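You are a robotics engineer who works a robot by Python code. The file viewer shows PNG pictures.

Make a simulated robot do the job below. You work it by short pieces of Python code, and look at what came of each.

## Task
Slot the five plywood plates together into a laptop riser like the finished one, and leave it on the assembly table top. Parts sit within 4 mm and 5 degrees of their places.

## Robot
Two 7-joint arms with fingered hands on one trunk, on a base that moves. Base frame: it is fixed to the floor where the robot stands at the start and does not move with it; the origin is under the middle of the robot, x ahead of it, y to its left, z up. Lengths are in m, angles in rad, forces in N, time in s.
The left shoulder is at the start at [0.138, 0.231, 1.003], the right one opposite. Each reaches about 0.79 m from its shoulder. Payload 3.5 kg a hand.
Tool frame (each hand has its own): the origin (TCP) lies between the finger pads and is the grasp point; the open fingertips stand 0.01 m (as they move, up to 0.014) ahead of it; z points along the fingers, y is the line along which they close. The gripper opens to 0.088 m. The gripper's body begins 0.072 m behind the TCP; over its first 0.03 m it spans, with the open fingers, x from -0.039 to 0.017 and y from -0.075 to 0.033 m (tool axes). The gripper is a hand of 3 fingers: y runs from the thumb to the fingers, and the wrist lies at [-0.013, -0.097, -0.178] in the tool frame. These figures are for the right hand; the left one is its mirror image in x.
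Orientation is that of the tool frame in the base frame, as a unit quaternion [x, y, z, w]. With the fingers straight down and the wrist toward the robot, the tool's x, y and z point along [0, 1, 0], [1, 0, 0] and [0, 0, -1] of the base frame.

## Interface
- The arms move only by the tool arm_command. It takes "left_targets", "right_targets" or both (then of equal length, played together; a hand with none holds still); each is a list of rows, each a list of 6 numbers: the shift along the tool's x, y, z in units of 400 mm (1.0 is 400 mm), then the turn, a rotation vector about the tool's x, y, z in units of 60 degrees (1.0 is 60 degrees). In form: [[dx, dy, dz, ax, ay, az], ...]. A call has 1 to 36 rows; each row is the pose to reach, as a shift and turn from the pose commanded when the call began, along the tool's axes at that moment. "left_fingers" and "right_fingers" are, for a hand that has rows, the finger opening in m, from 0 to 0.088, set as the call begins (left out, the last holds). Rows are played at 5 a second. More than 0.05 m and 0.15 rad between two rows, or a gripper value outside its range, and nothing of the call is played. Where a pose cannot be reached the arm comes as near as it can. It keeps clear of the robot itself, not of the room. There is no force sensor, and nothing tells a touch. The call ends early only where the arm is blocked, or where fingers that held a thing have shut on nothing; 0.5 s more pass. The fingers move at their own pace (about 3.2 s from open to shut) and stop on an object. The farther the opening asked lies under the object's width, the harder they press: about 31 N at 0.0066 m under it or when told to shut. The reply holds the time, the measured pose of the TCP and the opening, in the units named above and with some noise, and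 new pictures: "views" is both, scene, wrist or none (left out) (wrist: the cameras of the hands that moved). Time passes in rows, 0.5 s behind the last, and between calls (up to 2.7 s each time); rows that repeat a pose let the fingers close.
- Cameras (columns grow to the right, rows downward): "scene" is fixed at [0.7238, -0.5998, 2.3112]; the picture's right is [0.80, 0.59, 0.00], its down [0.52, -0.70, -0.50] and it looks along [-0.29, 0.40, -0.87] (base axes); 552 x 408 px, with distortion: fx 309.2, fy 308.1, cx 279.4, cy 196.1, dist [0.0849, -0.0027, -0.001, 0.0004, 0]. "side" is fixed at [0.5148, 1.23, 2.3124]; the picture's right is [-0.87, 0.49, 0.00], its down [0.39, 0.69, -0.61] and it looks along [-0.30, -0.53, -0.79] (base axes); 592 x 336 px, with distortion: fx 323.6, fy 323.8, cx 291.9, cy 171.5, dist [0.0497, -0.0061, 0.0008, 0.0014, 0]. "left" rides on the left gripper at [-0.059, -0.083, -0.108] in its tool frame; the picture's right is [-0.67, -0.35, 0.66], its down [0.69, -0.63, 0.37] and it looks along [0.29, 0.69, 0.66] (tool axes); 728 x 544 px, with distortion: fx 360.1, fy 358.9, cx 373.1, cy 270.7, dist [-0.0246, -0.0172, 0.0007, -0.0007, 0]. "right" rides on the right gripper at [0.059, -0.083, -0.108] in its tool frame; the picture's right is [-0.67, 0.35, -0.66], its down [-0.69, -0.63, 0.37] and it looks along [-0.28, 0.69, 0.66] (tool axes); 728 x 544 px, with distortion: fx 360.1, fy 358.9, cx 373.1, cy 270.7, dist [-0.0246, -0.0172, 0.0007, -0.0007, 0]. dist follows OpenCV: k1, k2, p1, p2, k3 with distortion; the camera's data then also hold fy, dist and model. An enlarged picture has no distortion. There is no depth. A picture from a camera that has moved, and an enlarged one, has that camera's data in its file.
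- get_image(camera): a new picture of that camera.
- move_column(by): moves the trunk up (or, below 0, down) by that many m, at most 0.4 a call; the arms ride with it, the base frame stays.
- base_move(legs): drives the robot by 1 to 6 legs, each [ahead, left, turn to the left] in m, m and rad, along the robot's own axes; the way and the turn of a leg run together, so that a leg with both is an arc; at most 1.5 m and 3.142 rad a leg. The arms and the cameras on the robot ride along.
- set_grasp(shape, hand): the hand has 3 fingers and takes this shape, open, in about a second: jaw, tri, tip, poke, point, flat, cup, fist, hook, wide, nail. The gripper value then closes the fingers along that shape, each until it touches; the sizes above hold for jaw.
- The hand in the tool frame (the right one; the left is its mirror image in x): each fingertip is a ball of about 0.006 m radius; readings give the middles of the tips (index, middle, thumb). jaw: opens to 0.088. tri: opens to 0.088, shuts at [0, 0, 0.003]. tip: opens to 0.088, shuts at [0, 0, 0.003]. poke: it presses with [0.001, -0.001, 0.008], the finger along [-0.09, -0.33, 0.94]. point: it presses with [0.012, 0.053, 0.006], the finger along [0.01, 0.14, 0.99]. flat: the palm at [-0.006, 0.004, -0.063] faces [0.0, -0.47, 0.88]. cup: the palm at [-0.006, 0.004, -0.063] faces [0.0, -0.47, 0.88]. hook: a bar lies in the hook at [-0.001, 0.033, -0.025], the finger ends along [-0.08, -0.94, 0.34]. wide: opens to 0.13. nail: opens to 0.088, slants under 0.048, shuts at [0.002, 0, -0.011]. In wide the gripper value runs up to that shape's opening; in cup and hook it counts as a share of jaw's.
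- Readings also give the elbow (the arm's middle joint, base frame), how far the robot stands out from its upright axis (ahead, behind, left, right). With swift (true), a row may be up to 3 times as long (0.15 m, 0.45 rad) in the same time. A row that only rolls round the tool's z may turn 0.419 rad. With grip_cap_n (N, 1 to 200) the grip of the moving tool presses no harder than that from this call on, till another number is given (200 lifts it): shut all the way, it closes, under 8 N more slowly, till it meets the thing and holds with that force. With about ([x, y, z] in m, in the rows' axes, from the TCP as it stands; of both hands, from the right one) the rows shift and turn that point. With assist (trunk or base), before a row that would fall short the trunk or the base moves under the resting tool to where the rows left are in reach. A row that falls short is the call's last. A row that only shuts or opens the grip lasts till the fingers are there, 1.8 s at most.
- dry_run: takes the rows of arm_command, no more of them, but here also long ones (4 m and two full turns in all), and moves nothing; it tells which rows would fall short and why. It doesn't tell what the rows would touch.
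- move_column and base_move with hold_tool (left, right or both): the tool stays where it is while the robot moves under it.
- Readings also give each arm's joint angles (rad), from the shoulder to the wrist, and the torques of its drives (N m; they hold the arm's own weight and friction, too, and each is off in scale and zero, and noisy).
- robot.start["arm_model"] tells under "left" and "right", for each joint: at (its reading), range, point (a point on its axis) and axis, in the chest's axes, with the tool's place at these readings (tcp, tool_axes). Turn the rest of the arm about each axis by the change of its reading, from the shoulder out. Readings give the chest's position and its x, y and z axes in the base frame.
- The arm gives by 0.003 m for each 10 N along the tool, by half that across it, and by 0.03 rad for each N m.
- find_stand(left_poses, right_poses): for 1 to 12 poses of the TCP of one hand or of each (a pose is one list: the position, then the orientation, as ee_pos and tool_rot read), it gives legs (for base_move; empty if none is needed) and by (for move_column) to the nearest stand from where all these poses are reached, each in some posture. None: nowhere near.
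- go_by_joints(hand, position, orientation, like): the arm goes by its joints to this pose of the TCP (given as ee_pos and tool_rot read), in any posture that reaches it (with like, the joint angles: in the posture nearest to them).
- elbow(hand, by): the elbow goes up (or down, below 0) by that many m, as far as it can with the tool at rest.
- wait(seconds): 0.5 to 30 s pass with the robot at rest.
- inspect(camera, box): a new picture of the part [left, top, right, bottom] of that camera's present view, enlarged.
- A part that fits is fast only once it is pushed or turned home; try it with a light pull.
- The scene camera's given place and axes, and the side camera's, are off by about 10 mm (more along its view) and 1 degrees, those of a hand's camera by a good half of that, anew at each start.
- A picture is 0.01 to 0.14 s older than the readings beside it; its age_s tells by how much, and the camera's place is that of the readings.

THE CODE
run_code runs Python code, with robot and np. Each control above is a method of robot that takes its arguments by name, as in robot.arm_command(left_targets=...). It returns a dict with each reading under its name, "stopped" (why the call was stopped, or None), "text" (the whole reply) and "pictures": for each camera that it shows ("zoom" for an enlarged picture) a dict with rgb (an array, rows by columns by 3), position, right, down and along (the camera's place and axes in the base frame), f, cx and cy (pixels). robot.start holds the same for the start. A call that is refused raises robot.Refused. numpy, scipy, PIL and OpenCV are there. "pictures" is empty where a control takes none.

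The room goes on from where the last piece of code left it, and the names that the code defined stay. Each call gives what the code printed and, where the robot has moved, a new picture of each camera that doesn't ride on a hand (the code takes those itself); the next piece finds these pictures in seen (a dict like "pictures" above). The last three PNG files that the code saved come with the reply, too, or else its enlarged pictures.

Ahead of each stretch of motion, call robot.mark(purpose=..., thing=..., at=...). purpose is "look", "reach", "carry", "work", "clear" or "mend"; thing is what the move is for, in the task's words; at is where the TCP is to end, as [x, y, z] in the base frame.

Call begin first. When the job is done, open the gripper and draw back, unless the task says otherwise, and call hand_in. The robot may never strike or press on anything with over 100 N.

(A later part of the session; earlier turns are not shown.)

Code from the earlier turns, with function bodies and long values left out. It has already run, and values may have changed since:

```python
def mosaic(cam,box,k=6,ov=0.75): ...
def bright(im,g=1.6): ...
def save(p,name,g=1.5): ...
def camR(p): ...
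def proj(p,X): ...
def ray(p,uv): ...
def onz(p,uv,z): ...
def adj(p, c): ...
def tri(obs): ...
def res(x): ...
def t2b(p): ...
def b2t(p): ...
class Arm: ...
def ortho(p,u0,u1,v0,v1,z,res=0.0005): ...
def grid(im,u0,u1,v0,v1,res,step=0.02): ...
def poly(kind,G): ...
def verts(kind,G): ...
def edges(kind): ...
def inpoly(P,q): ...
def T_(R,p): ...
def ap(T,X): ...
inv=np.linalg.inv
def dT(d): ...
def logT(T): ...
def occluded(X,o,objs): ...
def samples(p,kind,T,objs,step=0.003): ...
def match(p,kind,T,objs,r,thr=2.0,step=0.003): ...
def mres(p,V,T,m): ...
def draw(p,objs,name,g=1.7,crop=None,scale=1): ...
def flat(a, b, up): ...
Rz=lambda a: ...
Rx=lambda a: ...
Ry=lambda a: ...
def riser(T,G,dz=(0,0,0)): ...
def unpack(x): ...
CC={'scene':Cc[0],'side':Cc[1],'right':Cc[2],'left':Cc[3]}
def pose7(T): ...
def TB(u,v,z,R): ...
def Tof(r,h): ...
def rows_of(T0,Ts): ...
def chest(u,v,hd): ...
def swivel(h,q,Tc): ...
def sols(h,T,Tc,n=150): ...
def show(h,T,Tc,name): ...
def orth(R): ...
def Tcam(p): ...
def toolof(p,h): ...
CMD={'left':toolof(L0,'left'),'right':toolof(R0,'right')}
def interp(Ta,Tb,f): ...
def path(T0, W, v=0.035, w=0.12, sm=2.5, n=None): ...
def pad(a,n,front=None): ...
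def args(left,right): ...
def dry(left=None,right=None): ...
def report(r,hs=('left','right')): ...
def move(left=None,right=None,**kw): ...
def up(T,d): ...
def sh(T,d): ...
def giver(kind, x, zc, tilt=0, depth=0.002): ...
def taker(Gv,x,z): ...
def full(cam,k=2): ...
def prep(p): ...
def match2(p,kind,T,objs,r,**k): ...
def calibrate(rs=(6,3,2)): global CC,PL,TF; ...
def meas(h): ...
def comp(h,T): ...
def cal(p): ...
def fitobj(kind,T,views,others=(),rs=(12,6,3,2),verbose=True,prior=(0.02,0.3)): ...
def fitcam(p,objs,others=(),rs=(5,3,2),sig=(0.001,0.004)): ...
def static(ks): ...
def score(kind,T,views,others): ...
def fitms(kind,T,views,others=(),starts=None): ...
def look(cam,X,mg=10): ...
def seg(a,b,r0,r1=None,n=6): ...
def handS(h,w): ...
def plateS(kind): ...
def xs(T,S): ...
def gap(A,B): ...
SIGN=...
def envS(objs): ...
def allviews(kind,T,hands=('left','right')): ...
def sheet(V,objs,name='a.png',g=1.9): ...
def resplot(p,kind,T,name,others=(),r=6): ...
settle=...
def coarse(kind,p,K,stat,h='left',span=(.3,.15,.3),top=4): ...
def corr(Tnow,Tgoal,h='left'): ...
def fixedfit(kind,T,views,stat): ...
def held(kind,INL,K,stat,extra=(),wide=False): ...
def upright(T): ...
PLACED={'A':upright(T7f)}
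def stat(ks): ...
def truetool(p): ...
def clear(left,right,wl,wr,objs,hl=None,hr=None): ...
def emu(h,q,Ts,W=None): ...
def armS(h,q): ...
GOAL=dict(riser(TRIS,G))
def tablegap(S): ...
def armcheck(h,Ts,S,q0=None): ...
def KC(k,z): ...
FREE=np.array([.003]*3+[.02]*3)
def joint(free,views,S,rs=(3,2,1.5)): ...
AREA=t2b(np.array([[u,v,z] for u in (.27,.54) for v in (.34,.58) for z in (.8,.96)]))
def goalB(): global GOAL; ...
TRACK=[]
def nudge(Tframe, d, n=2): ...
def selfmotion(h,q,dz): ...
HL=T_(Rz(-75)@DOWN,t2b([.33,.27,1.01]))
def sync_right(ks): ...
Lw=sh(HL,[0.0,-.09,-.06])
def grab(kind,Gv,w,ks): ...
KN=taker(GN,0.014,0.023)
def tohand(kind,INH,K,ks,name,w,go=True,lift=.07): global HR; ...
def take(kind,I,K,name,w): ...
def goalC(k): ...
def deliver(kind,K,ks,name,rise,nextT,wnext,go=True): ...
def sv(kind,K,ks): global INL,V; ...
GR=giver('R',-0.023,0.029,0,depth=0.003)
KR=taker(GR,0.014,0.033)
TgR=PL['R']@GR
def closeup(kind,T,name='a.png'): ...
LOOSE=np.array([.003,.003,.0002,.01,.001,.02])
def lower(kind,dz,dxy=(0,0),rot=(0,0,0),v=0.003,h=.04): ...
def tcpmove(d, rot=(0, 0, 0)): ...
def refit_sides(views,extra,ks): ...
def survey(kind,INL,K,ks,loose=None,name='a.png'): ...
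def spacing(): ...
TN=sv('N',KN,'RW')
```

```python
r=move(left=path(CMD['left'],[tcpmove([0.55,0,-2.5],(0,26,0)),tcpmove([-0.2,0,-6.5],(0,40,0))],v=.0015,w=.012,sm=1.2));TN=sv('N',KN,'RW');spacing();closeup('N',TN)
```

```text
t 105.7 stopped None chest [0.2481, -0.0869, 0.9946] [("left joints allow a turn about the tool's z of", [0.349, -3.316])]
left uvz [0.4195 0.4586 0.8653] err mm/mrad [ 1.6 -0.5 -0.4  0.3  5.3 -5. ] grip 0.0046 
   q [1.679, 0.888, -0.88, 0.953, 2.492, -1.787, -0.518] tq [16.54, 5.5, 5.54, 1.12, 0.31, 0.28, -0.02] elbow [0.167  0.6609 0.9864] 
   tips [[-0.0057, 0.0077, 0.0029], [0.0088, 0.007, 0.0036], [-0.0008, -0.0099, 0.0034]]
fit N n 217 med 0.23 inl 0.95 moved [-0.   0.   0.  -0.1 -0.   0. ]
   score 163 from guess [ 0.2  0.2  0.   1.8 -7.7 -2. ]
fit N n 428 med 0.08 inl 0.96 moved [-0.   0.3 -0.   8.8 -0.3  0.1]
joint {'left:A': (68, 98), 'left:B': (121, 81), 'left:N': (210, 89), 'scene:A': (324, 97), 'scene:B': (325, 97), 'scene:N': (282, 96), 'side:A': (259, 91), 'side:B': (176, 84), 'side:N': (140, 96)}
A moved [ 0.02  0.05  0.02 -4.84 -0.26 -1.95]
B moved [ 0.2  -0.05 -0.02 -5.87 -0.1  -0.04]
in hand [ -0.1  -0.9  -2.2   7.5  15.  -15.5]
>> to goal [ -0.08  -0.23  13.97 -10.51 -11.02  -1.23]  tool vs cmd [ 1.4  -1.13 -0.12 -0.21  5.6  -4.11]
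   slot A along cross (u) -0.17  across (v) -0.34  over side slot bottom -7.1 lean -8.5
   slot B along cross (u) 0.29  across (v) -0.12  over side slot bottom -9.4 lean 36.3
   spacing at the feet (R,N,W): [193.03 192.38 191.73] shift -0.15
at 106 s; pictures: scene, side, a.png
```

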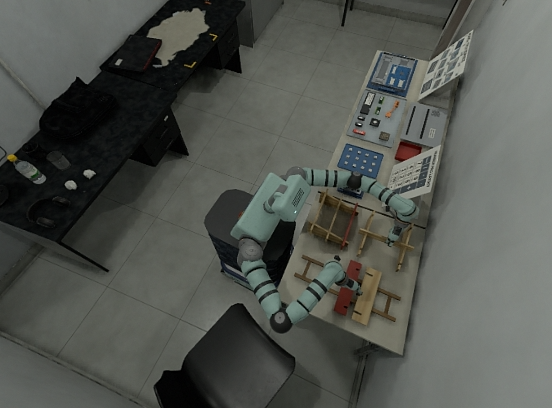

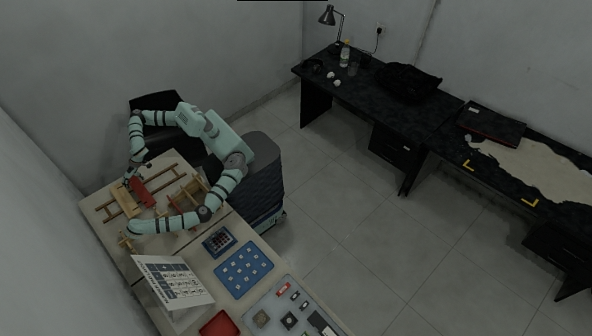

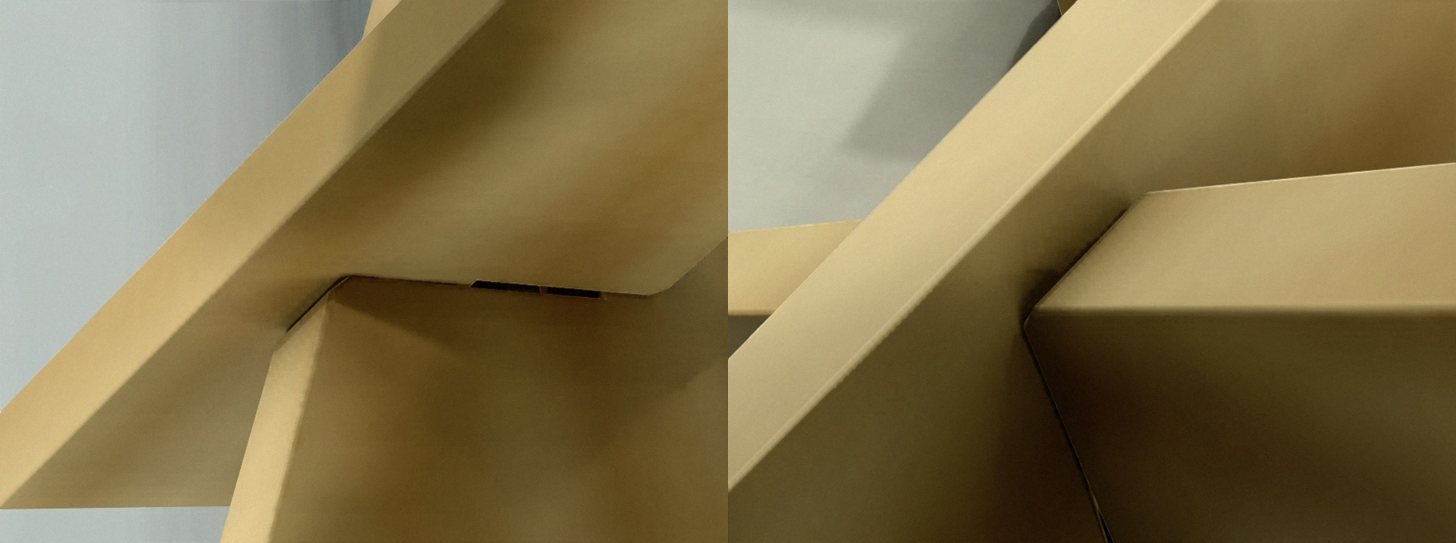

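```python
def predict(d):
    D=T_(np.eye(3),GOAL['N'][:3,:3]@np.array(d)/1000)
    for k in PLACED: PLACED[k]=D@PLACED[k]
r=move(left=path(CMD['left'],[tcpmove([-0.7,-0.5,-1],(0,5,0)),tcpmove([-0.7,-6,-4],(0,5,0))],v=.002,w=.012,sm=1.2));predict([0,-5,0]);TN=sv('N',KN,'RW');spacing()
```

```text
t 106.9 stopped None chest [0.248, -0.0868, 0.9946] [("left joints allow a turn about the tool's z of", [0.349, -3.142])]
left uvz [0.4206 0.4534 0.8615] err mm/mrad [ 3.3 -1.4 -0.7 -3.4  1.9 -6.6] grip 0.0045 
   q [1.677, 0.873, -0.881, 0.944, 2.489, -1.782, -0.518] tq [16.63, 5.0, 5.47, 1.03, 0.32, 0.41, 0.0] elbow [0.1688 0.6586 0.9863] 
   tips [[-0.0057, 0.0077, 0.0029], [0.0088, 0.007, 0.0036], [-0.0008, -0.0099, 0.0034]]
fit N n 212 med 0.2 inl 0.96 moved [ 0. -0. -0.  0. -0. -0.]
   score 163 from guess [ -0.2   0.1   0.1  -7.5   5.9 -13.4]
fit N n 430 med 0.08 inl 0.96 moved [ 0.   0.3 -0.   7.4 -1.9 -0.3]
  refit A [ -1.5   1.5   0.4   9.2  -3.3 -13. ]
  refit B [  1.6  -0.8  -0.3 -31.4   1.7  -4.5]
joint {'left:A': (73, 91), 'left:B': (114, 83), 'left:N': (210, 89), 'scene:A': (329, 97), 'scene:B': (318, 95), 'scene:N': (280, 95), 'side:A': (273, 92), 'side:B': (181, 88), 'side:N': (145, 97)}
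A moved [ -1.33   1.34  -0.06   8.32  -1.41 -13.4 ]
B moved [  1.53  -0.78  -0.17 -31.31   0.37  -4.25]
in hand [-0.2 -1.  -2.1 -0.   9.1 -2.1]
>> to goal [  0.06  -0.73  10.09 -22.38   4.51  -0.38]  tool vs cmd [ 1.75 -1.58  0.15 -3.38  1.27 -3.54]
   slot A along cross (u) 0.04  across (v) -0.79  over side slot bottom -12.5 lean -0.2
   slot B along cross (u) 0.12  across (v) -0.68  over side slot bottom -11.7 lean 5.0
   spacing at the feet (R,N,W): [190.15 190.28 190.41] shift -2.21
at 107 s; pictures: scene, side, a.png
```

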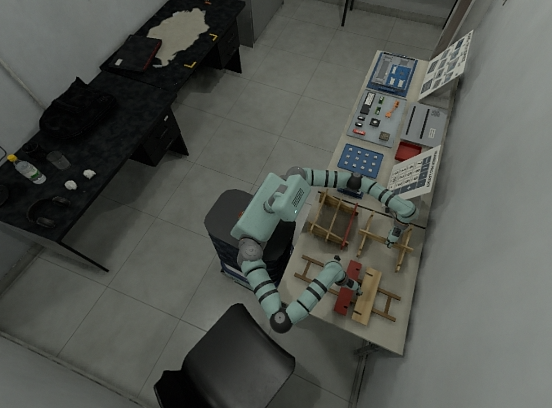

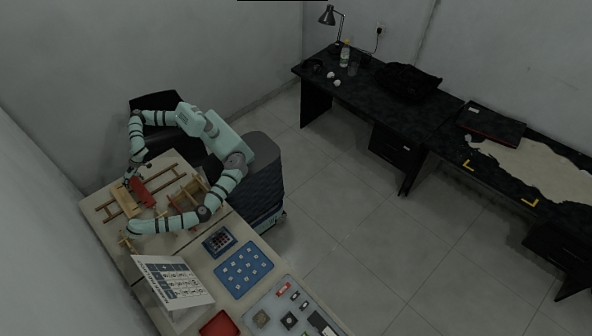

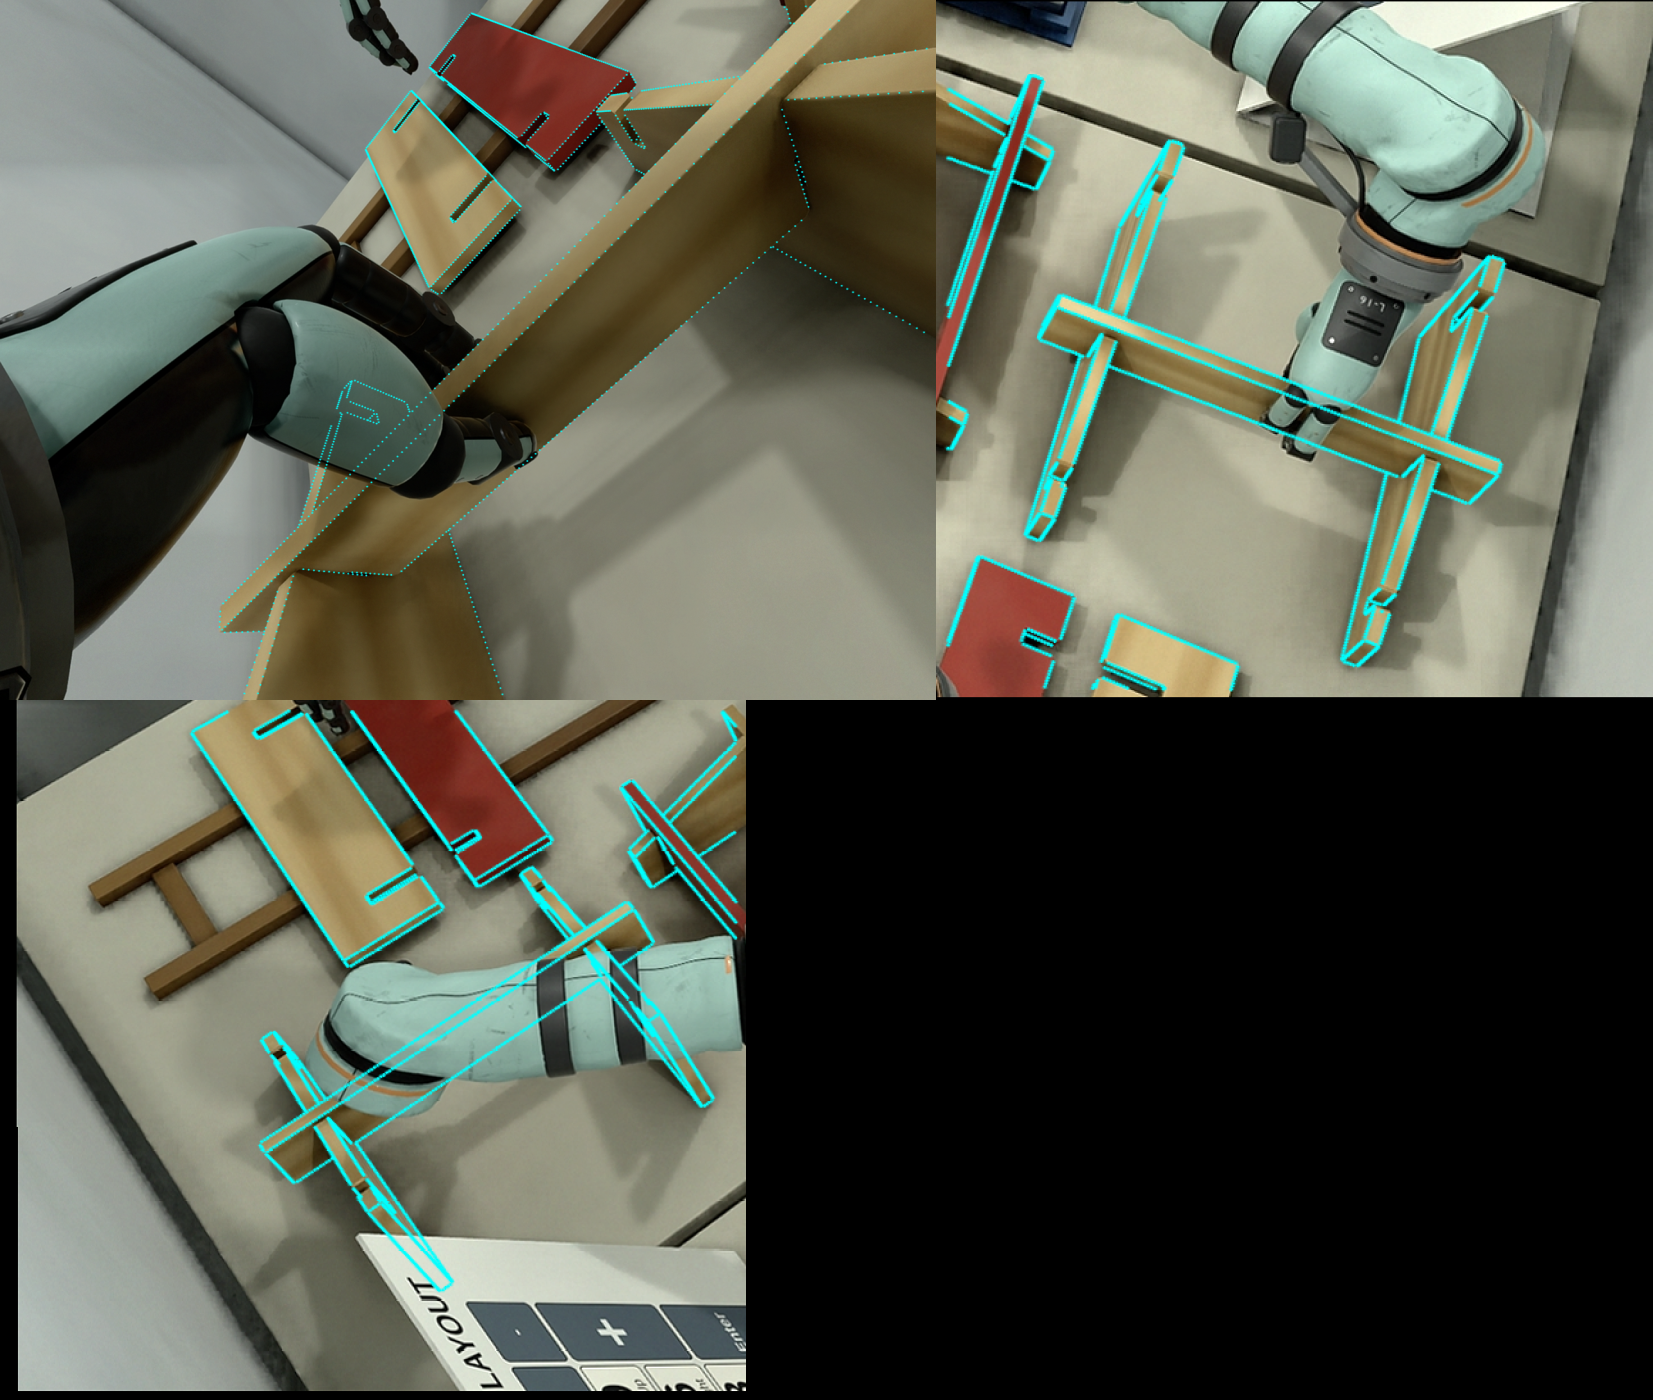

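```python
r=move(left=path(CMD['left'],[tcpmove([0,0.4,-1],(12,0,0)),tcpmove([0,0.4,-11.6],(15,0,0))],v=.002,w=.012,sm=1.5));TN=sv('N',KN,'RW');spacing();closeup('N',TN)
```

```text
t 108.5 stopped None chest [0.2479, -0.087, 0.9947] [("left joints allow a turn about the tool's z of", [0.349, -3.142])]
left uvz [0.4185 0.4531 0.8515] err mm/mrad [ 1.2 -0.7 -2.2 -3.4 -1.4 -5.5] grip 0.0045 
   q [1.663, 0.866, -0.885, 0.951, 2.468, -1.772, -0.522] tq [14.83, 4.98, 4.68, 0.84, 0.04, 0.08, -0.02] elbow [0.1673 0.6564 0.9825] 
   tips [[-0.0057, 0.0077, 0.0029], [0.0088, 0.007, 0.0036], [-0.0008, -0.0099, 0.0034]]
fit N n 196 med 0.17 inl 0.96 moved [ 0.  -0.  -0.1  0.5 -0.1  0.1]
   score 148 from guess [-0.5  0.2  0.6 -2.2 -9.6  3.8]
fit N n 405 med 0.07 inl 0.97 moved [ 0.   0.5  0.  13.2 -0.  -0.4]
  refit B [ -0.3  -0.1  -0.1 -10.5  -1.6  -0.9]
joint {'left:A': (80, 73), 'left:B': (127, 78), 'left:N': (189, 86), 'scene:A': (333, 97), 'scene:B': (333, 96), 'scene:N': (277, 95), 'side:A': (277, 95), 'side:B': (186, 94), 'side:N': (131, 98)}
A moved [-0.57  0.16  0.01 -5.26  0.14 -2.59]
B moved [ -0.3   -0.13   0.17 -10.76  -1.7   -0.85]
in hand [-0.9 -1.3 -2.9 -2.3 18.7 -5.9]
>> to goal [-0.03 -0.16 -0.06 -4.17  0.47  1.2 ]  tool vs cmd [ 0.97 -1.   -1.18 -2.14 -1.29 -3.11]
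   slot A along cross (u) -0.16  across (v) -0.08  over side slot bottom -22.2 lean -5.4
   slot B along cross (u) -0.15  across (v) -0.31  over side slot bottom -22.3 lean -5.7
   spacing at the feet (R,N,W): [189.71 189.99 190.27] shift -2.32
at 109 s; pictures: scene, side, a.png
```

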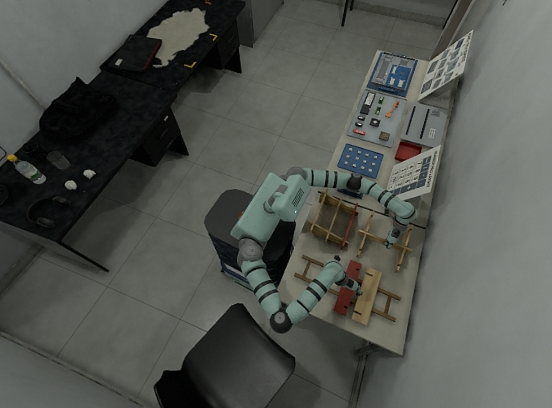

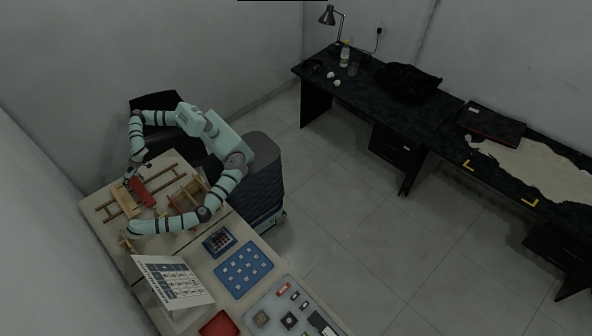

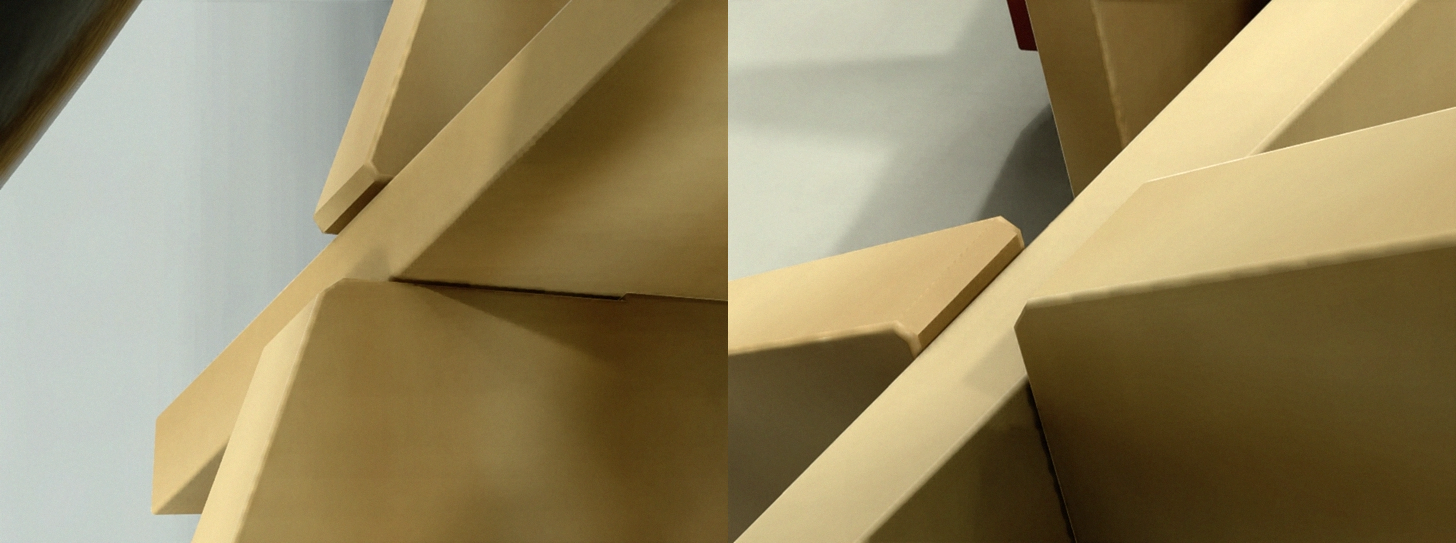

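```python
PLACED['N']=TN
def release_and_next(name,nextname,Tg,ks,wr,go=True):
    p,t=sync_right(ks);CMD['right']=t;CMD['left']=TRACK[-1][1]@inv(dT(np.array([1,-1,0,0,0,-4])/1000));cl=CMD['left']
    pl=path(cl,[(up(cl,.075),.02),Lw]);pr=path(CMD['right'],[up(Tg,.025),(Tg,.008)],v=0.012);pr=pad(pr,len(pl),front=CMD['right'])
    o=clear(pl,pr,.034,wr,stat(ks));armcheck('left',pl,stat(ks));armcheck('right',pr,stat(ks))
    if dry(pl,pr) and o[2].min()>=5 and o[1].min()>40 and go:
        robot.mark(purpose='clear',thing=name,at=list(map(float,Lw[:3,3])))
        r=move(left=[cl],left_fingers=0.034)
        if r['left_grip_width']<0.025: return None
        robot.mark(purpose='reach',thing=nextname,at=list(map(float,Tg[:3,3])))
        r=move(pl,pr)
        settle();p,t=sync_right(ks);draw(cal(p),stat(ks),'a.png',2);return r
def resurvey(ks,name='b.png'):
    Vv=[look('scene',AREA,4),look('side',AREA,4)];old=dict(PLACED);refit_sides(Vv,[],ks)
    Ts=joint({k:(PLACED[k],LOOSE if k in 'AB' else FREE) for k in PLACED},Vv,static(ks))
    for k in PLACED: print(k,'moved',np.round(logT(inv(old[k])@Ts[k])*1000,2));PLACED[k]=Ts[k]
    spacing();sheet(Vv,list(Ts.items()),name)
r=release_and_next('narrow cross plate','red cross plate',TgR,'RW',.072)
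if r: resurvey('RW')
```

```text
cam right n 567 med 0.15 dv [ 0.13 -0.31 -0.31 -0.6   1.77 -0.74]
right true vs cmd [-0.2792 -0.7978  0.3997 -2.4176 -2.3298 -2.9858]
hand-hand [233, 233, 233, 234, 231, 219, 200, 186, 179, 177, 172, 171]
L-R with loads [233, 233, 233, 234, 231, 219, 200, 186, 179, 177, 172, 171]
L-env [9, 9, 12, 26, 43, 64, 90, 118, 146, 169, 185, 191]
R-env [41, 41, 41, 41, 38, 32, 23, 16, 10, 7, 6, 5]
left arm gaps [17, 19, 24, 28, 34, 39, 45, 52, 57, 63, 67, 69] end q [ 2.11  0.89 -0.95  1.12  2.69 -1.94  0.04] elbow [0.1589 0.6278 1.102 ]
right arm gaps [164, 164, 164, 164, 163, 161, 158, 155, 153, 151, 149, 149] end q [ 1.7   1.1  -1.21  2.03 -2.65  1.63 -2.3 ] elbow [ 0.0786 -0.108   1.007 ]
DRY 12 12 every row is in reach
t 110.1 stopped None chest [0.248, -0.087, 0.9946] [("left joints allow a turn about the tool's z of", [0.349, -3.142])]
left uvz [0.4186 0.4524 0.8501] err mm/mrad [ 1.4  0.   0.4  0.1  1.5 -4.4] grip 0.0327 
   q [1.662, 0.866, -0.885, 0.951, 2.466, -1.77, -0.524] tq [16.65, 5.49, 5.34, 0.99, 0.25, 0.23, -0.01] elbow [0.1673 0.6564 0.9825] 
   tips [[-0.0044, 0.0235, 0.003], [0.0084, 0.023, 0.0032], [0.0002, -0.0232, 0.0023]]
t 113.0 stopped None chest [0.2481, -0.0887, 0.9941] [("left joints allow a turn about the tool's z of", [0.349, -2.618]), ("right joints allow a turn about the tool's z of", [5.76, -0.698])]
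left uvz [0.3295 0.3594 1.0698] err mm/mrad [ 0.2  0.6  0.2  1.9  4.8 -5.9] grip 0.0326 
   q [2.11, 0.892, -0.958, 1.155, 2.665, -1.909, 0.049] tq [15.81, 3.05, 5.29, -0.28, 0.14, 0.34, 0.03] elbow [0.1562 0.6273 1.1027] 
   tips [[-0.0044, 0.0235, 0.003], [0.0084, 0.023, 0.0032], [0.0002, -0.0232, 0.0023]]
right uvz [0.3051 0.1612 0.8196] err mm/mrad [-0.1 -0.6 -0.3 -2.7 -1.4 -4.3] grip 0.073 
   q [1.707, 1.098, -1.222, 2.019, -2.653, 1.625, -2.297] tq [12.75, 3.97, 5.65, 0.32, -0.34, -0.24, 0.04] elbow [ 0.0806 -0.1091  1.0084] 
   tips [[0.0051, 0.042, 0.004], [-0.0088, 0.0423, 0.0034], [-0.0001, -0.043, 0.0019]]
cam right n 422 med 0.15 dv [-0.27 -0.42  0.5  -1.49  0.48  0.23]
right true vs cmd [ 0.0289 -0.1945  0.106  -2.1143 -2.0541 -2.9736]
joint {'scene:A': (335, 97), 'scene:B': (330, 94), 'scene:N': (276, 95), 'side:A': (270, 92), 'side:B': (342, 89), 'side:N': (294, 100)}
A moved [0.04 0.05 0.05 5.96 0.13 0.07]
B moved [ 0.15 -0.04 -0.28  4.94  0.08 -0.22]
N moved [ 0.25  0.02 -0.15  0.76 -0.47 -0.72]
   spacing at the feet (R,N,W): [189.64 189.89 190.14] shift -2.38
at 113 s; pictures: scene, side, a.png, b.png
```

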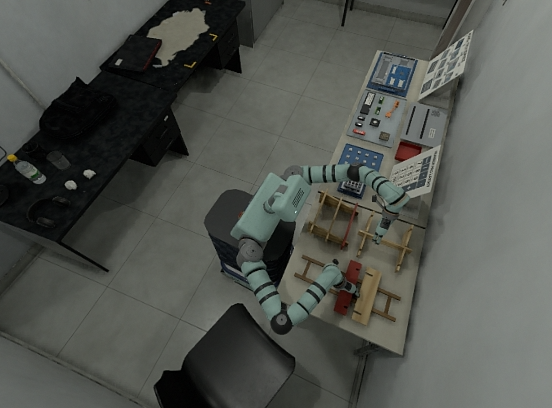

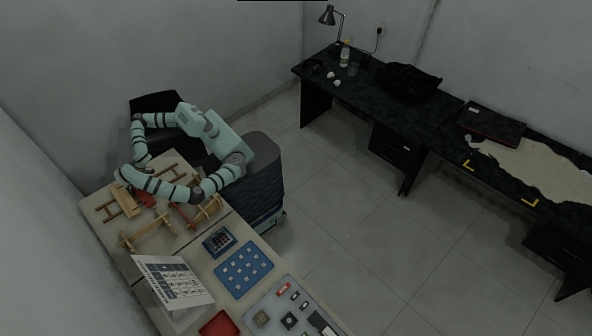

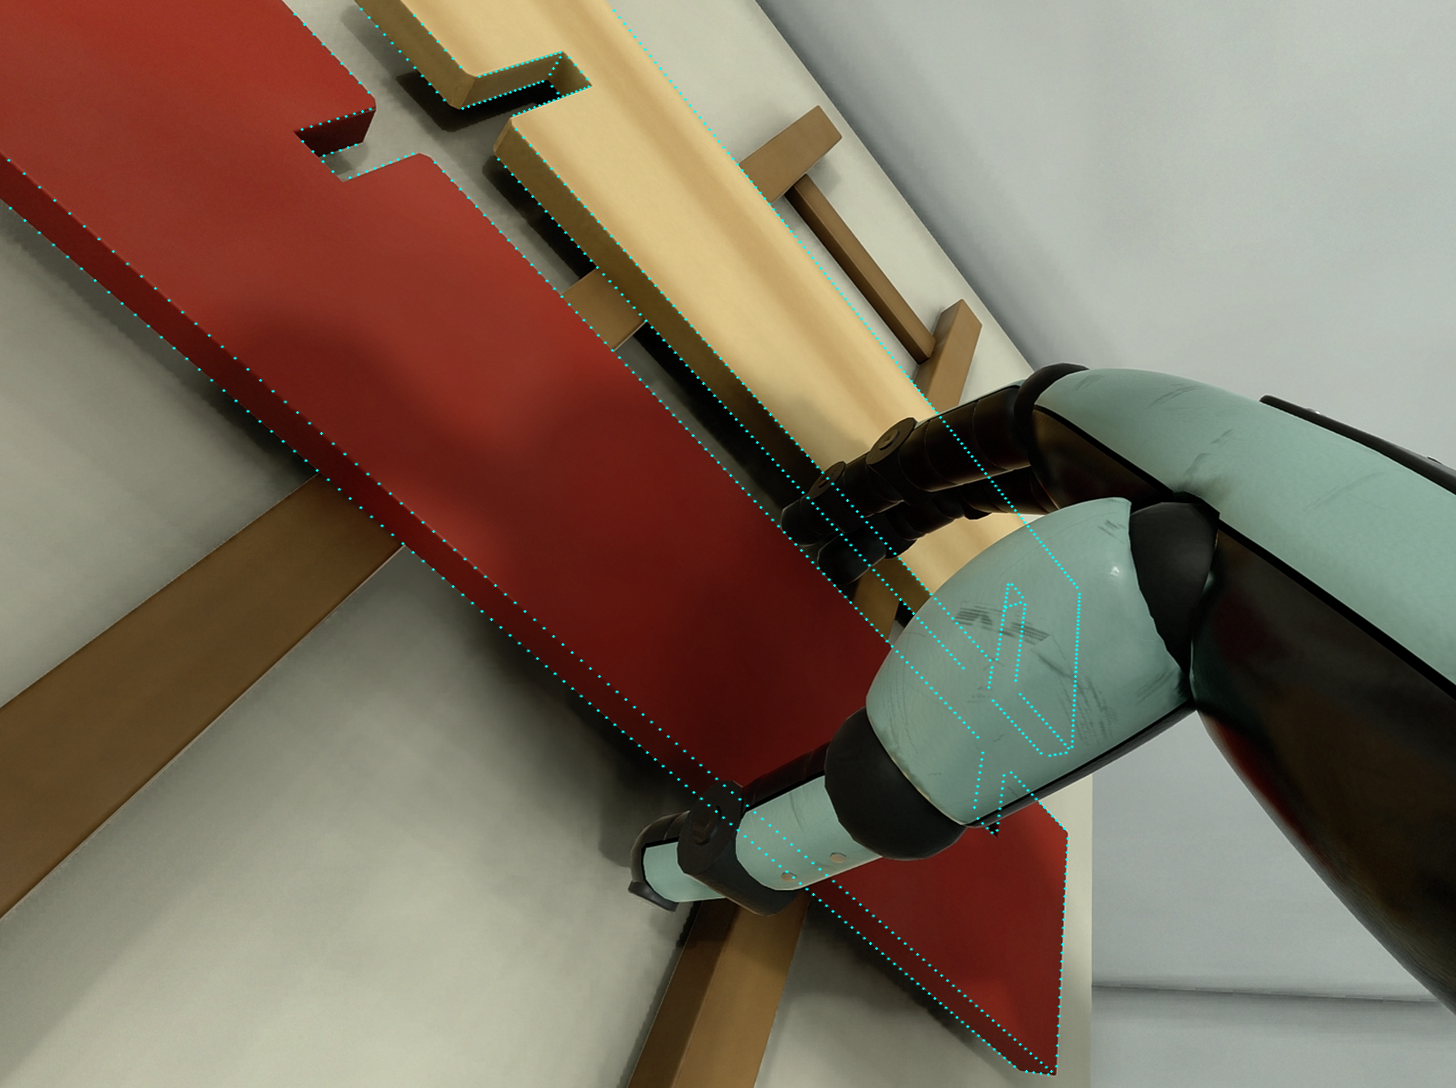

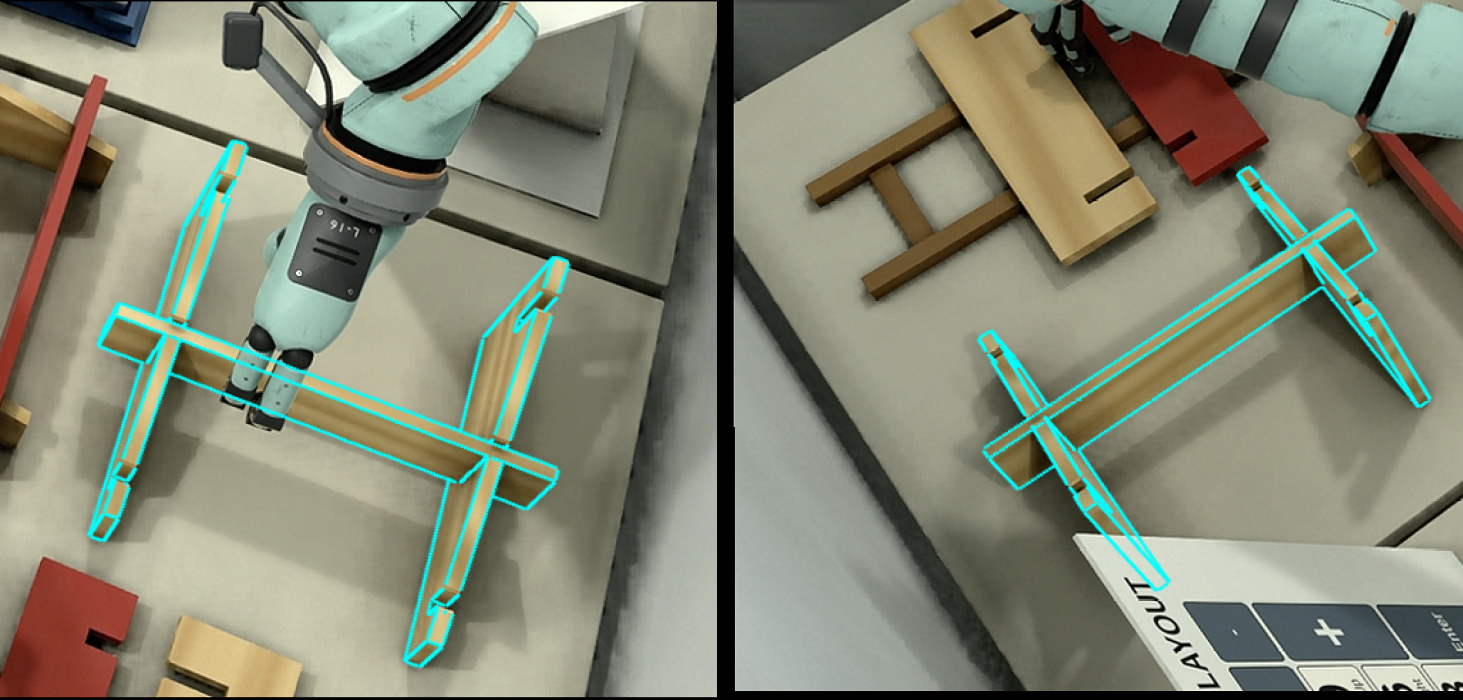

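```python
INH=grab('R',GR,0.045,'W')
e=logT(INH@GR)
if np.abs(e[:3]).max()<.003 and np.abs(e[3:]).max()<.04:
    I=tohand('R',INH,KR,'W','red cross plate',.058)
    g=goalC('R')@KR
    armcheck('left',[HL,up(g,.1),up(g,.05),g],stat('W'))
```

```text
t 114.1 stopped None chest [0.2482, -0.0888, 0.9941] [("right joints allow a turn about the tool's z of", [5.76, -0.698])]
right uvz [0.3051 0.161  0.8197] err mm/mrad [-0.3 -0.6 -0.4 -3.  -1.1 -4.2] grip 0.0537 
   q [1.707, 1.1, -1.22, 2.019, -2.653, 1.625, -2.297] tq [12.57, 3.93, 5.55, 0.14, -0.36, -0.25, 0.06] elbow [ 0.0806 -0.1091  1.0084] 
   tips [[0.0049, 0.033, 0.0038], [-0.0092, 0.0336, 0.0028], [-0.0002, -0.0317, 0.0029]]
fit R n 242 med 0.16 inl 0.86 moved [-0.  -0.  -0.  -0.4 -0.1 -0.1]
   score 157 from guess [-0.2  0.1 -1.3  3.2 -0.3 -2.2]
in right hand [-0.236   1.2688  0.0948  3.2043  2.1696 -0.3362]
hand-hand [170, 165, 159, 149, 135, 119, 104, 90, 81, 75, 74, 75, 80, 86, 93, 100, 104, 90, 72, 55, 39, 29, 25, 23, 24]
L-R with loads [170, 165, 159, 149, 135, 119, 104, 90, 81, 75, 67, 60, 58, 59, 61, 65, 66, 62, 53, 42, 32, 25, 23, 23, 24]
L-env [192, 192, 192, 192, 192, 192, 192, 192, 192, 192, 192, 192, 192, 192, 192, 192, 193, 195, 198, 202, 206, 211, 215, 218, 218]
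R-env [12, 17, 30, 38, 50, 64, 75, 81, 87, 92, 97, 102, 106, 111, 116, 119, 123, 126, 129, 133, 137, 138, 138, 138, 138]
right arm gaps [150, 154, 160, 165, 168, 170, 170, 170, 170, 169, 168, 166, 163, 160, 157, 153, 148, 143, 136, 129, 119, 110, 103, 100] end q [ 1.5   0.82 -0.43  1.59 -1.81  1.79 -1.14] elbow [ 0.1046 -0.0641  0.9428]
left arm gaps [69, 69, 69, 69, 69, 69, 69, 69, 69, 69, 69, 69, 69, 69, 69, 69, 69, 69, 69, 70, 70, 71, 72, 73, 73] end q [ 2.18  0.66 -0.99  0.95  2.58 -1.85  0.03] elbow [0.1668 0.5553 1.1091]
DRY 25 24 every row is in reach
t 120.2 stopped None chest [0.248, -0.0863, 0.9948] [("left joints allow a turn about the tool's z of", [0.349, -2.443]), ("right joints allow a turn about the tool's z of", [5.061, -1.92])]
left uvz [0.3324 0.2695 1.0642] err mm/mrad [ 2.4  0.5  0.8  3.   1.9 -6.8] grip 0.0282 
   q [2.187, 0.656, -1.009, 0.974, 2.567, -1.819, 0.035] tq [15.68, 4.61, 5.18, -0.17, 0.12, 0.34, 0.0] elbow [0.1664 0.5537 1.112 ] 
   tips [[-0.0044, 0.0208, 0.0026], [0.0095, 0.0201, 0.0032], [0.0005, -0.0208, 0.0023]]
right uvz [0.2927 0.266  1.0075] err mm/mrad [-0.6 -0.3 -0.6 -0.6 -0.5  0.4] grip 0.0511 
   q [1.482, 0.808, -0.417, 1.621, -1.824, 1.785, -1.117] tq [14.32, 5.15, 4.95, 1.69, 0.25, -0.33, -0.03] elbow [ 0.1006 -0.0646  0.9368] 
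   tips [[0.0049, 0.033, 0.0038], [-0.0091, 0.0335, 0.0027], [0.0008, -0.0318, 0.0026]]
fit R n 245 med 0.24 inl 0.78 moved [-0.   0.   0.   1.3 -0.1 -0.3]
   score 176 from guess [-0.  -0.  -0.1 -0.4 11.4  0.8]
fit R n 268 med 0.09 inl 0.95 moved [-0.  -0.  -0.   0.1 -0.1  0.1]
   score 226 from guess [ 0.4 -0.3  1.6 -8.2  3.6  3.4]
taker pose from the left tool [ -2.2   0.2  52.6 -12.2 -17.4   2. ]
left arm gaps [58, 40, 25, 11] end q [ 1.73  0.71 -0.96  0.89  2.38 -1.65 -0.51] elbow [0.1812 0.6064 0.9821]
at 120 s; pictures: scene, side, b.png, a.png
```

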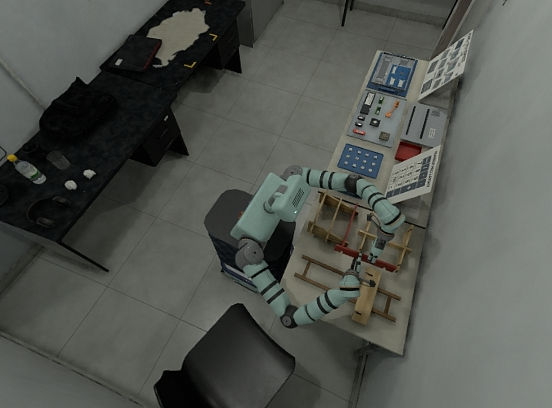

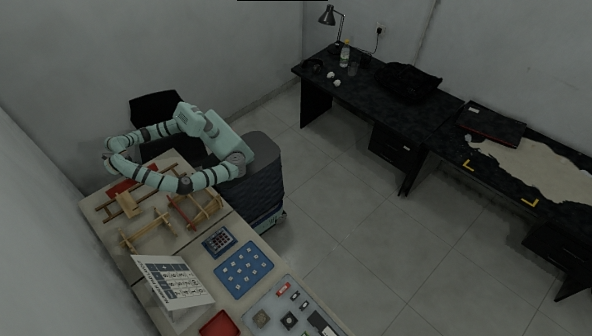

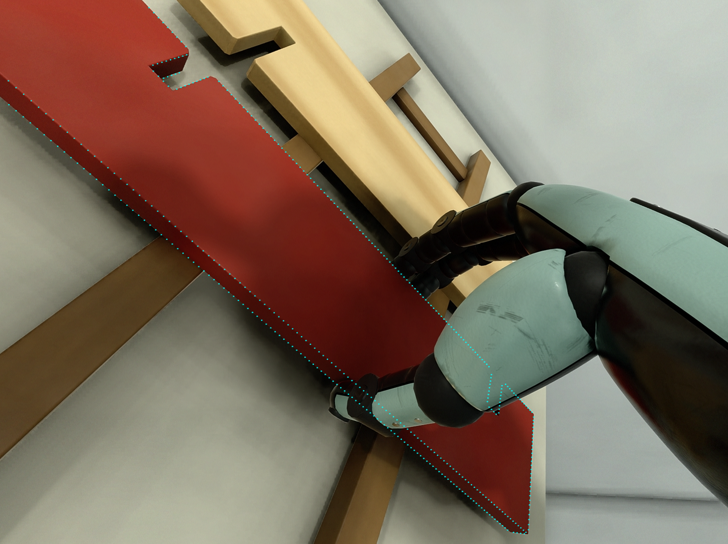

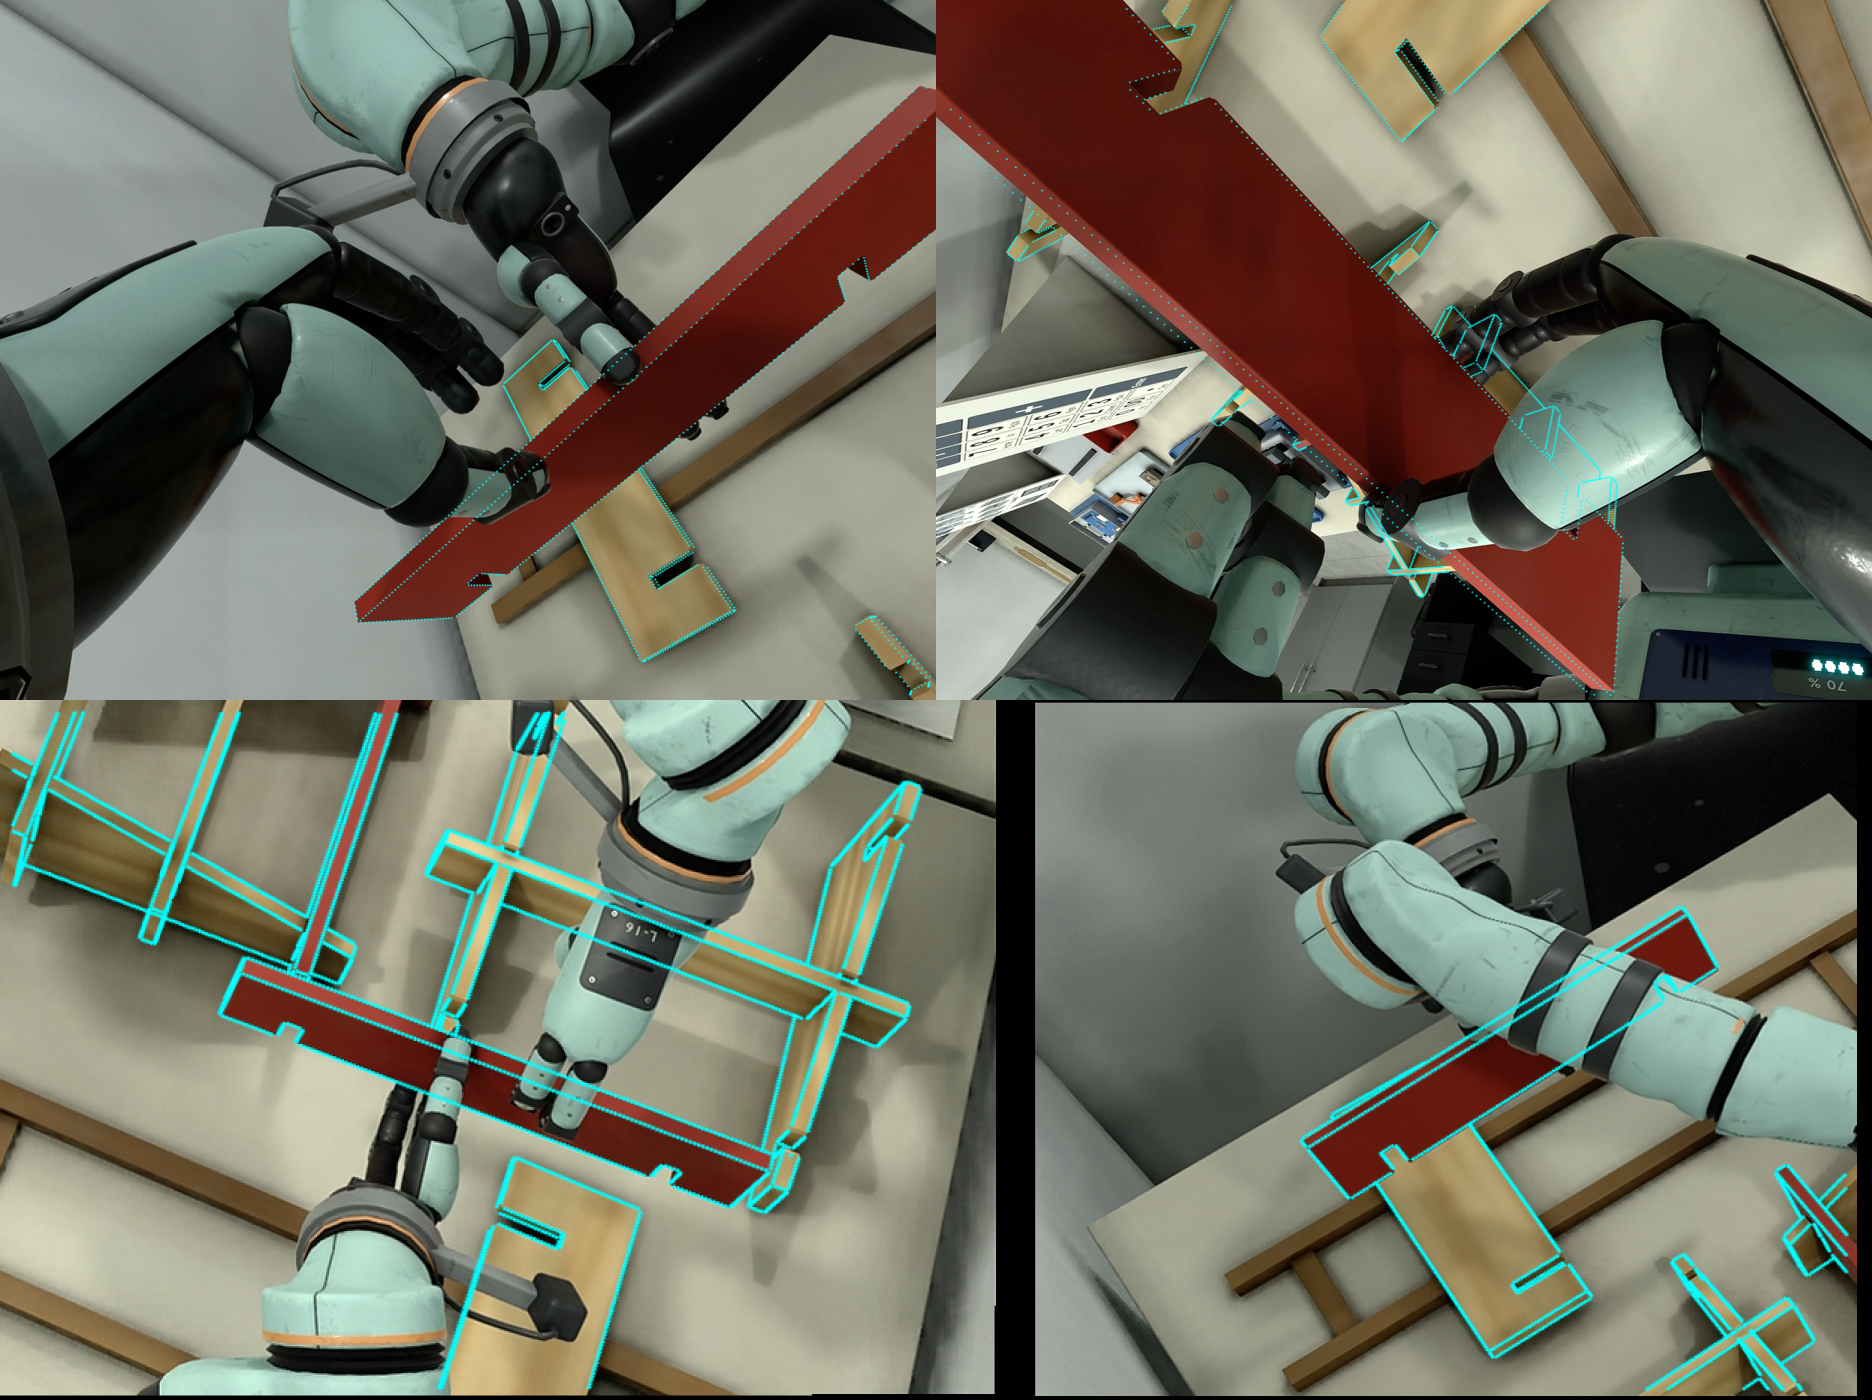

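```python
INL=take('R',I,KR,'red cross plate',.054)
for gx,kx,tl in ((-.028,.014,0),(.023,-.016,0),(.023,-.014,6),(.023,-.012,10)):
    GW=giver('W',gx,0.0355,0,depth=0.003);KW=taker(GW,kx,0.044)@T_(Ry(tl),[0,0,0]);g=goalC('W')@KW
    ws=[ap(up(g,d),[.013,-.097,-.178]) for d in (0,.04,.08,.12)]
    print(gx,kx,tl,'hands',round(gap(xs(KW,handS('left',.028)),xs(GW,handS('right',.068))),4),'wrist',b2t(ws[0]),'wrist centre to sign',[round(gap(np.r_[w,0][None],SIGN),3) for w in ws])
```

```text
gap 0.005863588586359859
t 121.7 stopped None chest [0.248, -0.0863, 0.9948] [("left joints allow a turn about the tool's z of", [0.524, -2.618])]
left uvz [0.3292 0.2712 1.0112] err mm/mrad [ 1.5 -1.4  1.1  5.7  3.  -7.2] grip 0.0282 
   q [2.058, 0.702, -0.995, 1.147, 2.471, -1.691, 0.023] tq [15.88, 4.76, 5.88, -0.03, 0.06, 0.34, 0.02] elbow [0.1751 0.5816 1.0785] 
   tips [[-0.0044, 0.0208, 0.0026], [0.0095, 0.0201, 0.0032], [0.0005, -0.0208, 0.0023]]
fit R n 246 med 0.24 inl 0.85 moved [ 0.  0.  0. -0.  0. -0.]
   score 182 from guess [ 0.8 -0.2  0.1 -3.4  0.9 -3.3]
before closing [ 0.8149  0.1326 -0.0673 -3.433  -0.8991  3.2562]
t 123.6 stopped None chest [0.248, -0.0862, 0.9948] [("left joints allow a turn about the tool's z of", [0.524, -2.618])]
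left uvz [0.3293 0.2714 1.0114] err mm/mrad [ 1.5 -1.6  0.9  5.6  3.2 -6.7] grip 0.002 
   q [2.058, 0.702, -0.995, 1.147, 2.473, -1.693, 0.023] tq [15.65, 4.28, 5.7, -0.46, 0.07, 0.29, -0.01] elbow [0.1751 0.5816 1.0785] 
   tips [[-0.005, 0.0068, 0.003], [0.0096, 0.0064, 0.0042], [0.0002, -0.0105, 0.0031]]
fit R n 276 med 0.17 inl 0.83 moved [-0.  -0.  -0.  -0.2 -0.2  0. ]
   score 207 from guess [ 0.   1.3 -0.2  4.7 -4.2 52.7]
closed [  0.6448  -1.5554   0.3144   1.2796   2.9618 -49.9255]
-0.028 0.014 0 hands 0.0003 wrist [0.4329 0.6361 1.0577] wrist centre to sign [0.063, 0.08, 0.101, 0.13]
0.023 -0.016 0 hands -0.0026 wrist [0.4029 0.6365 1.0577] wrist centre to sign [0.085, 0.103, 0.123, 0.148]
0.023 -0.014 6 hands -0.0015 wrist [0.3862 0.6367 1.0581] wrist centre to sign [0.098, 0.117, 0.136, 0.159]
0.023 -0.012 10 hands -0.0017 wrist [0.3758 0.6369 1.0573] wrist centre to sign [0.106, 0.125, 0.145, 0.166]
at 124 s; pictures: scene, side, a.png
```

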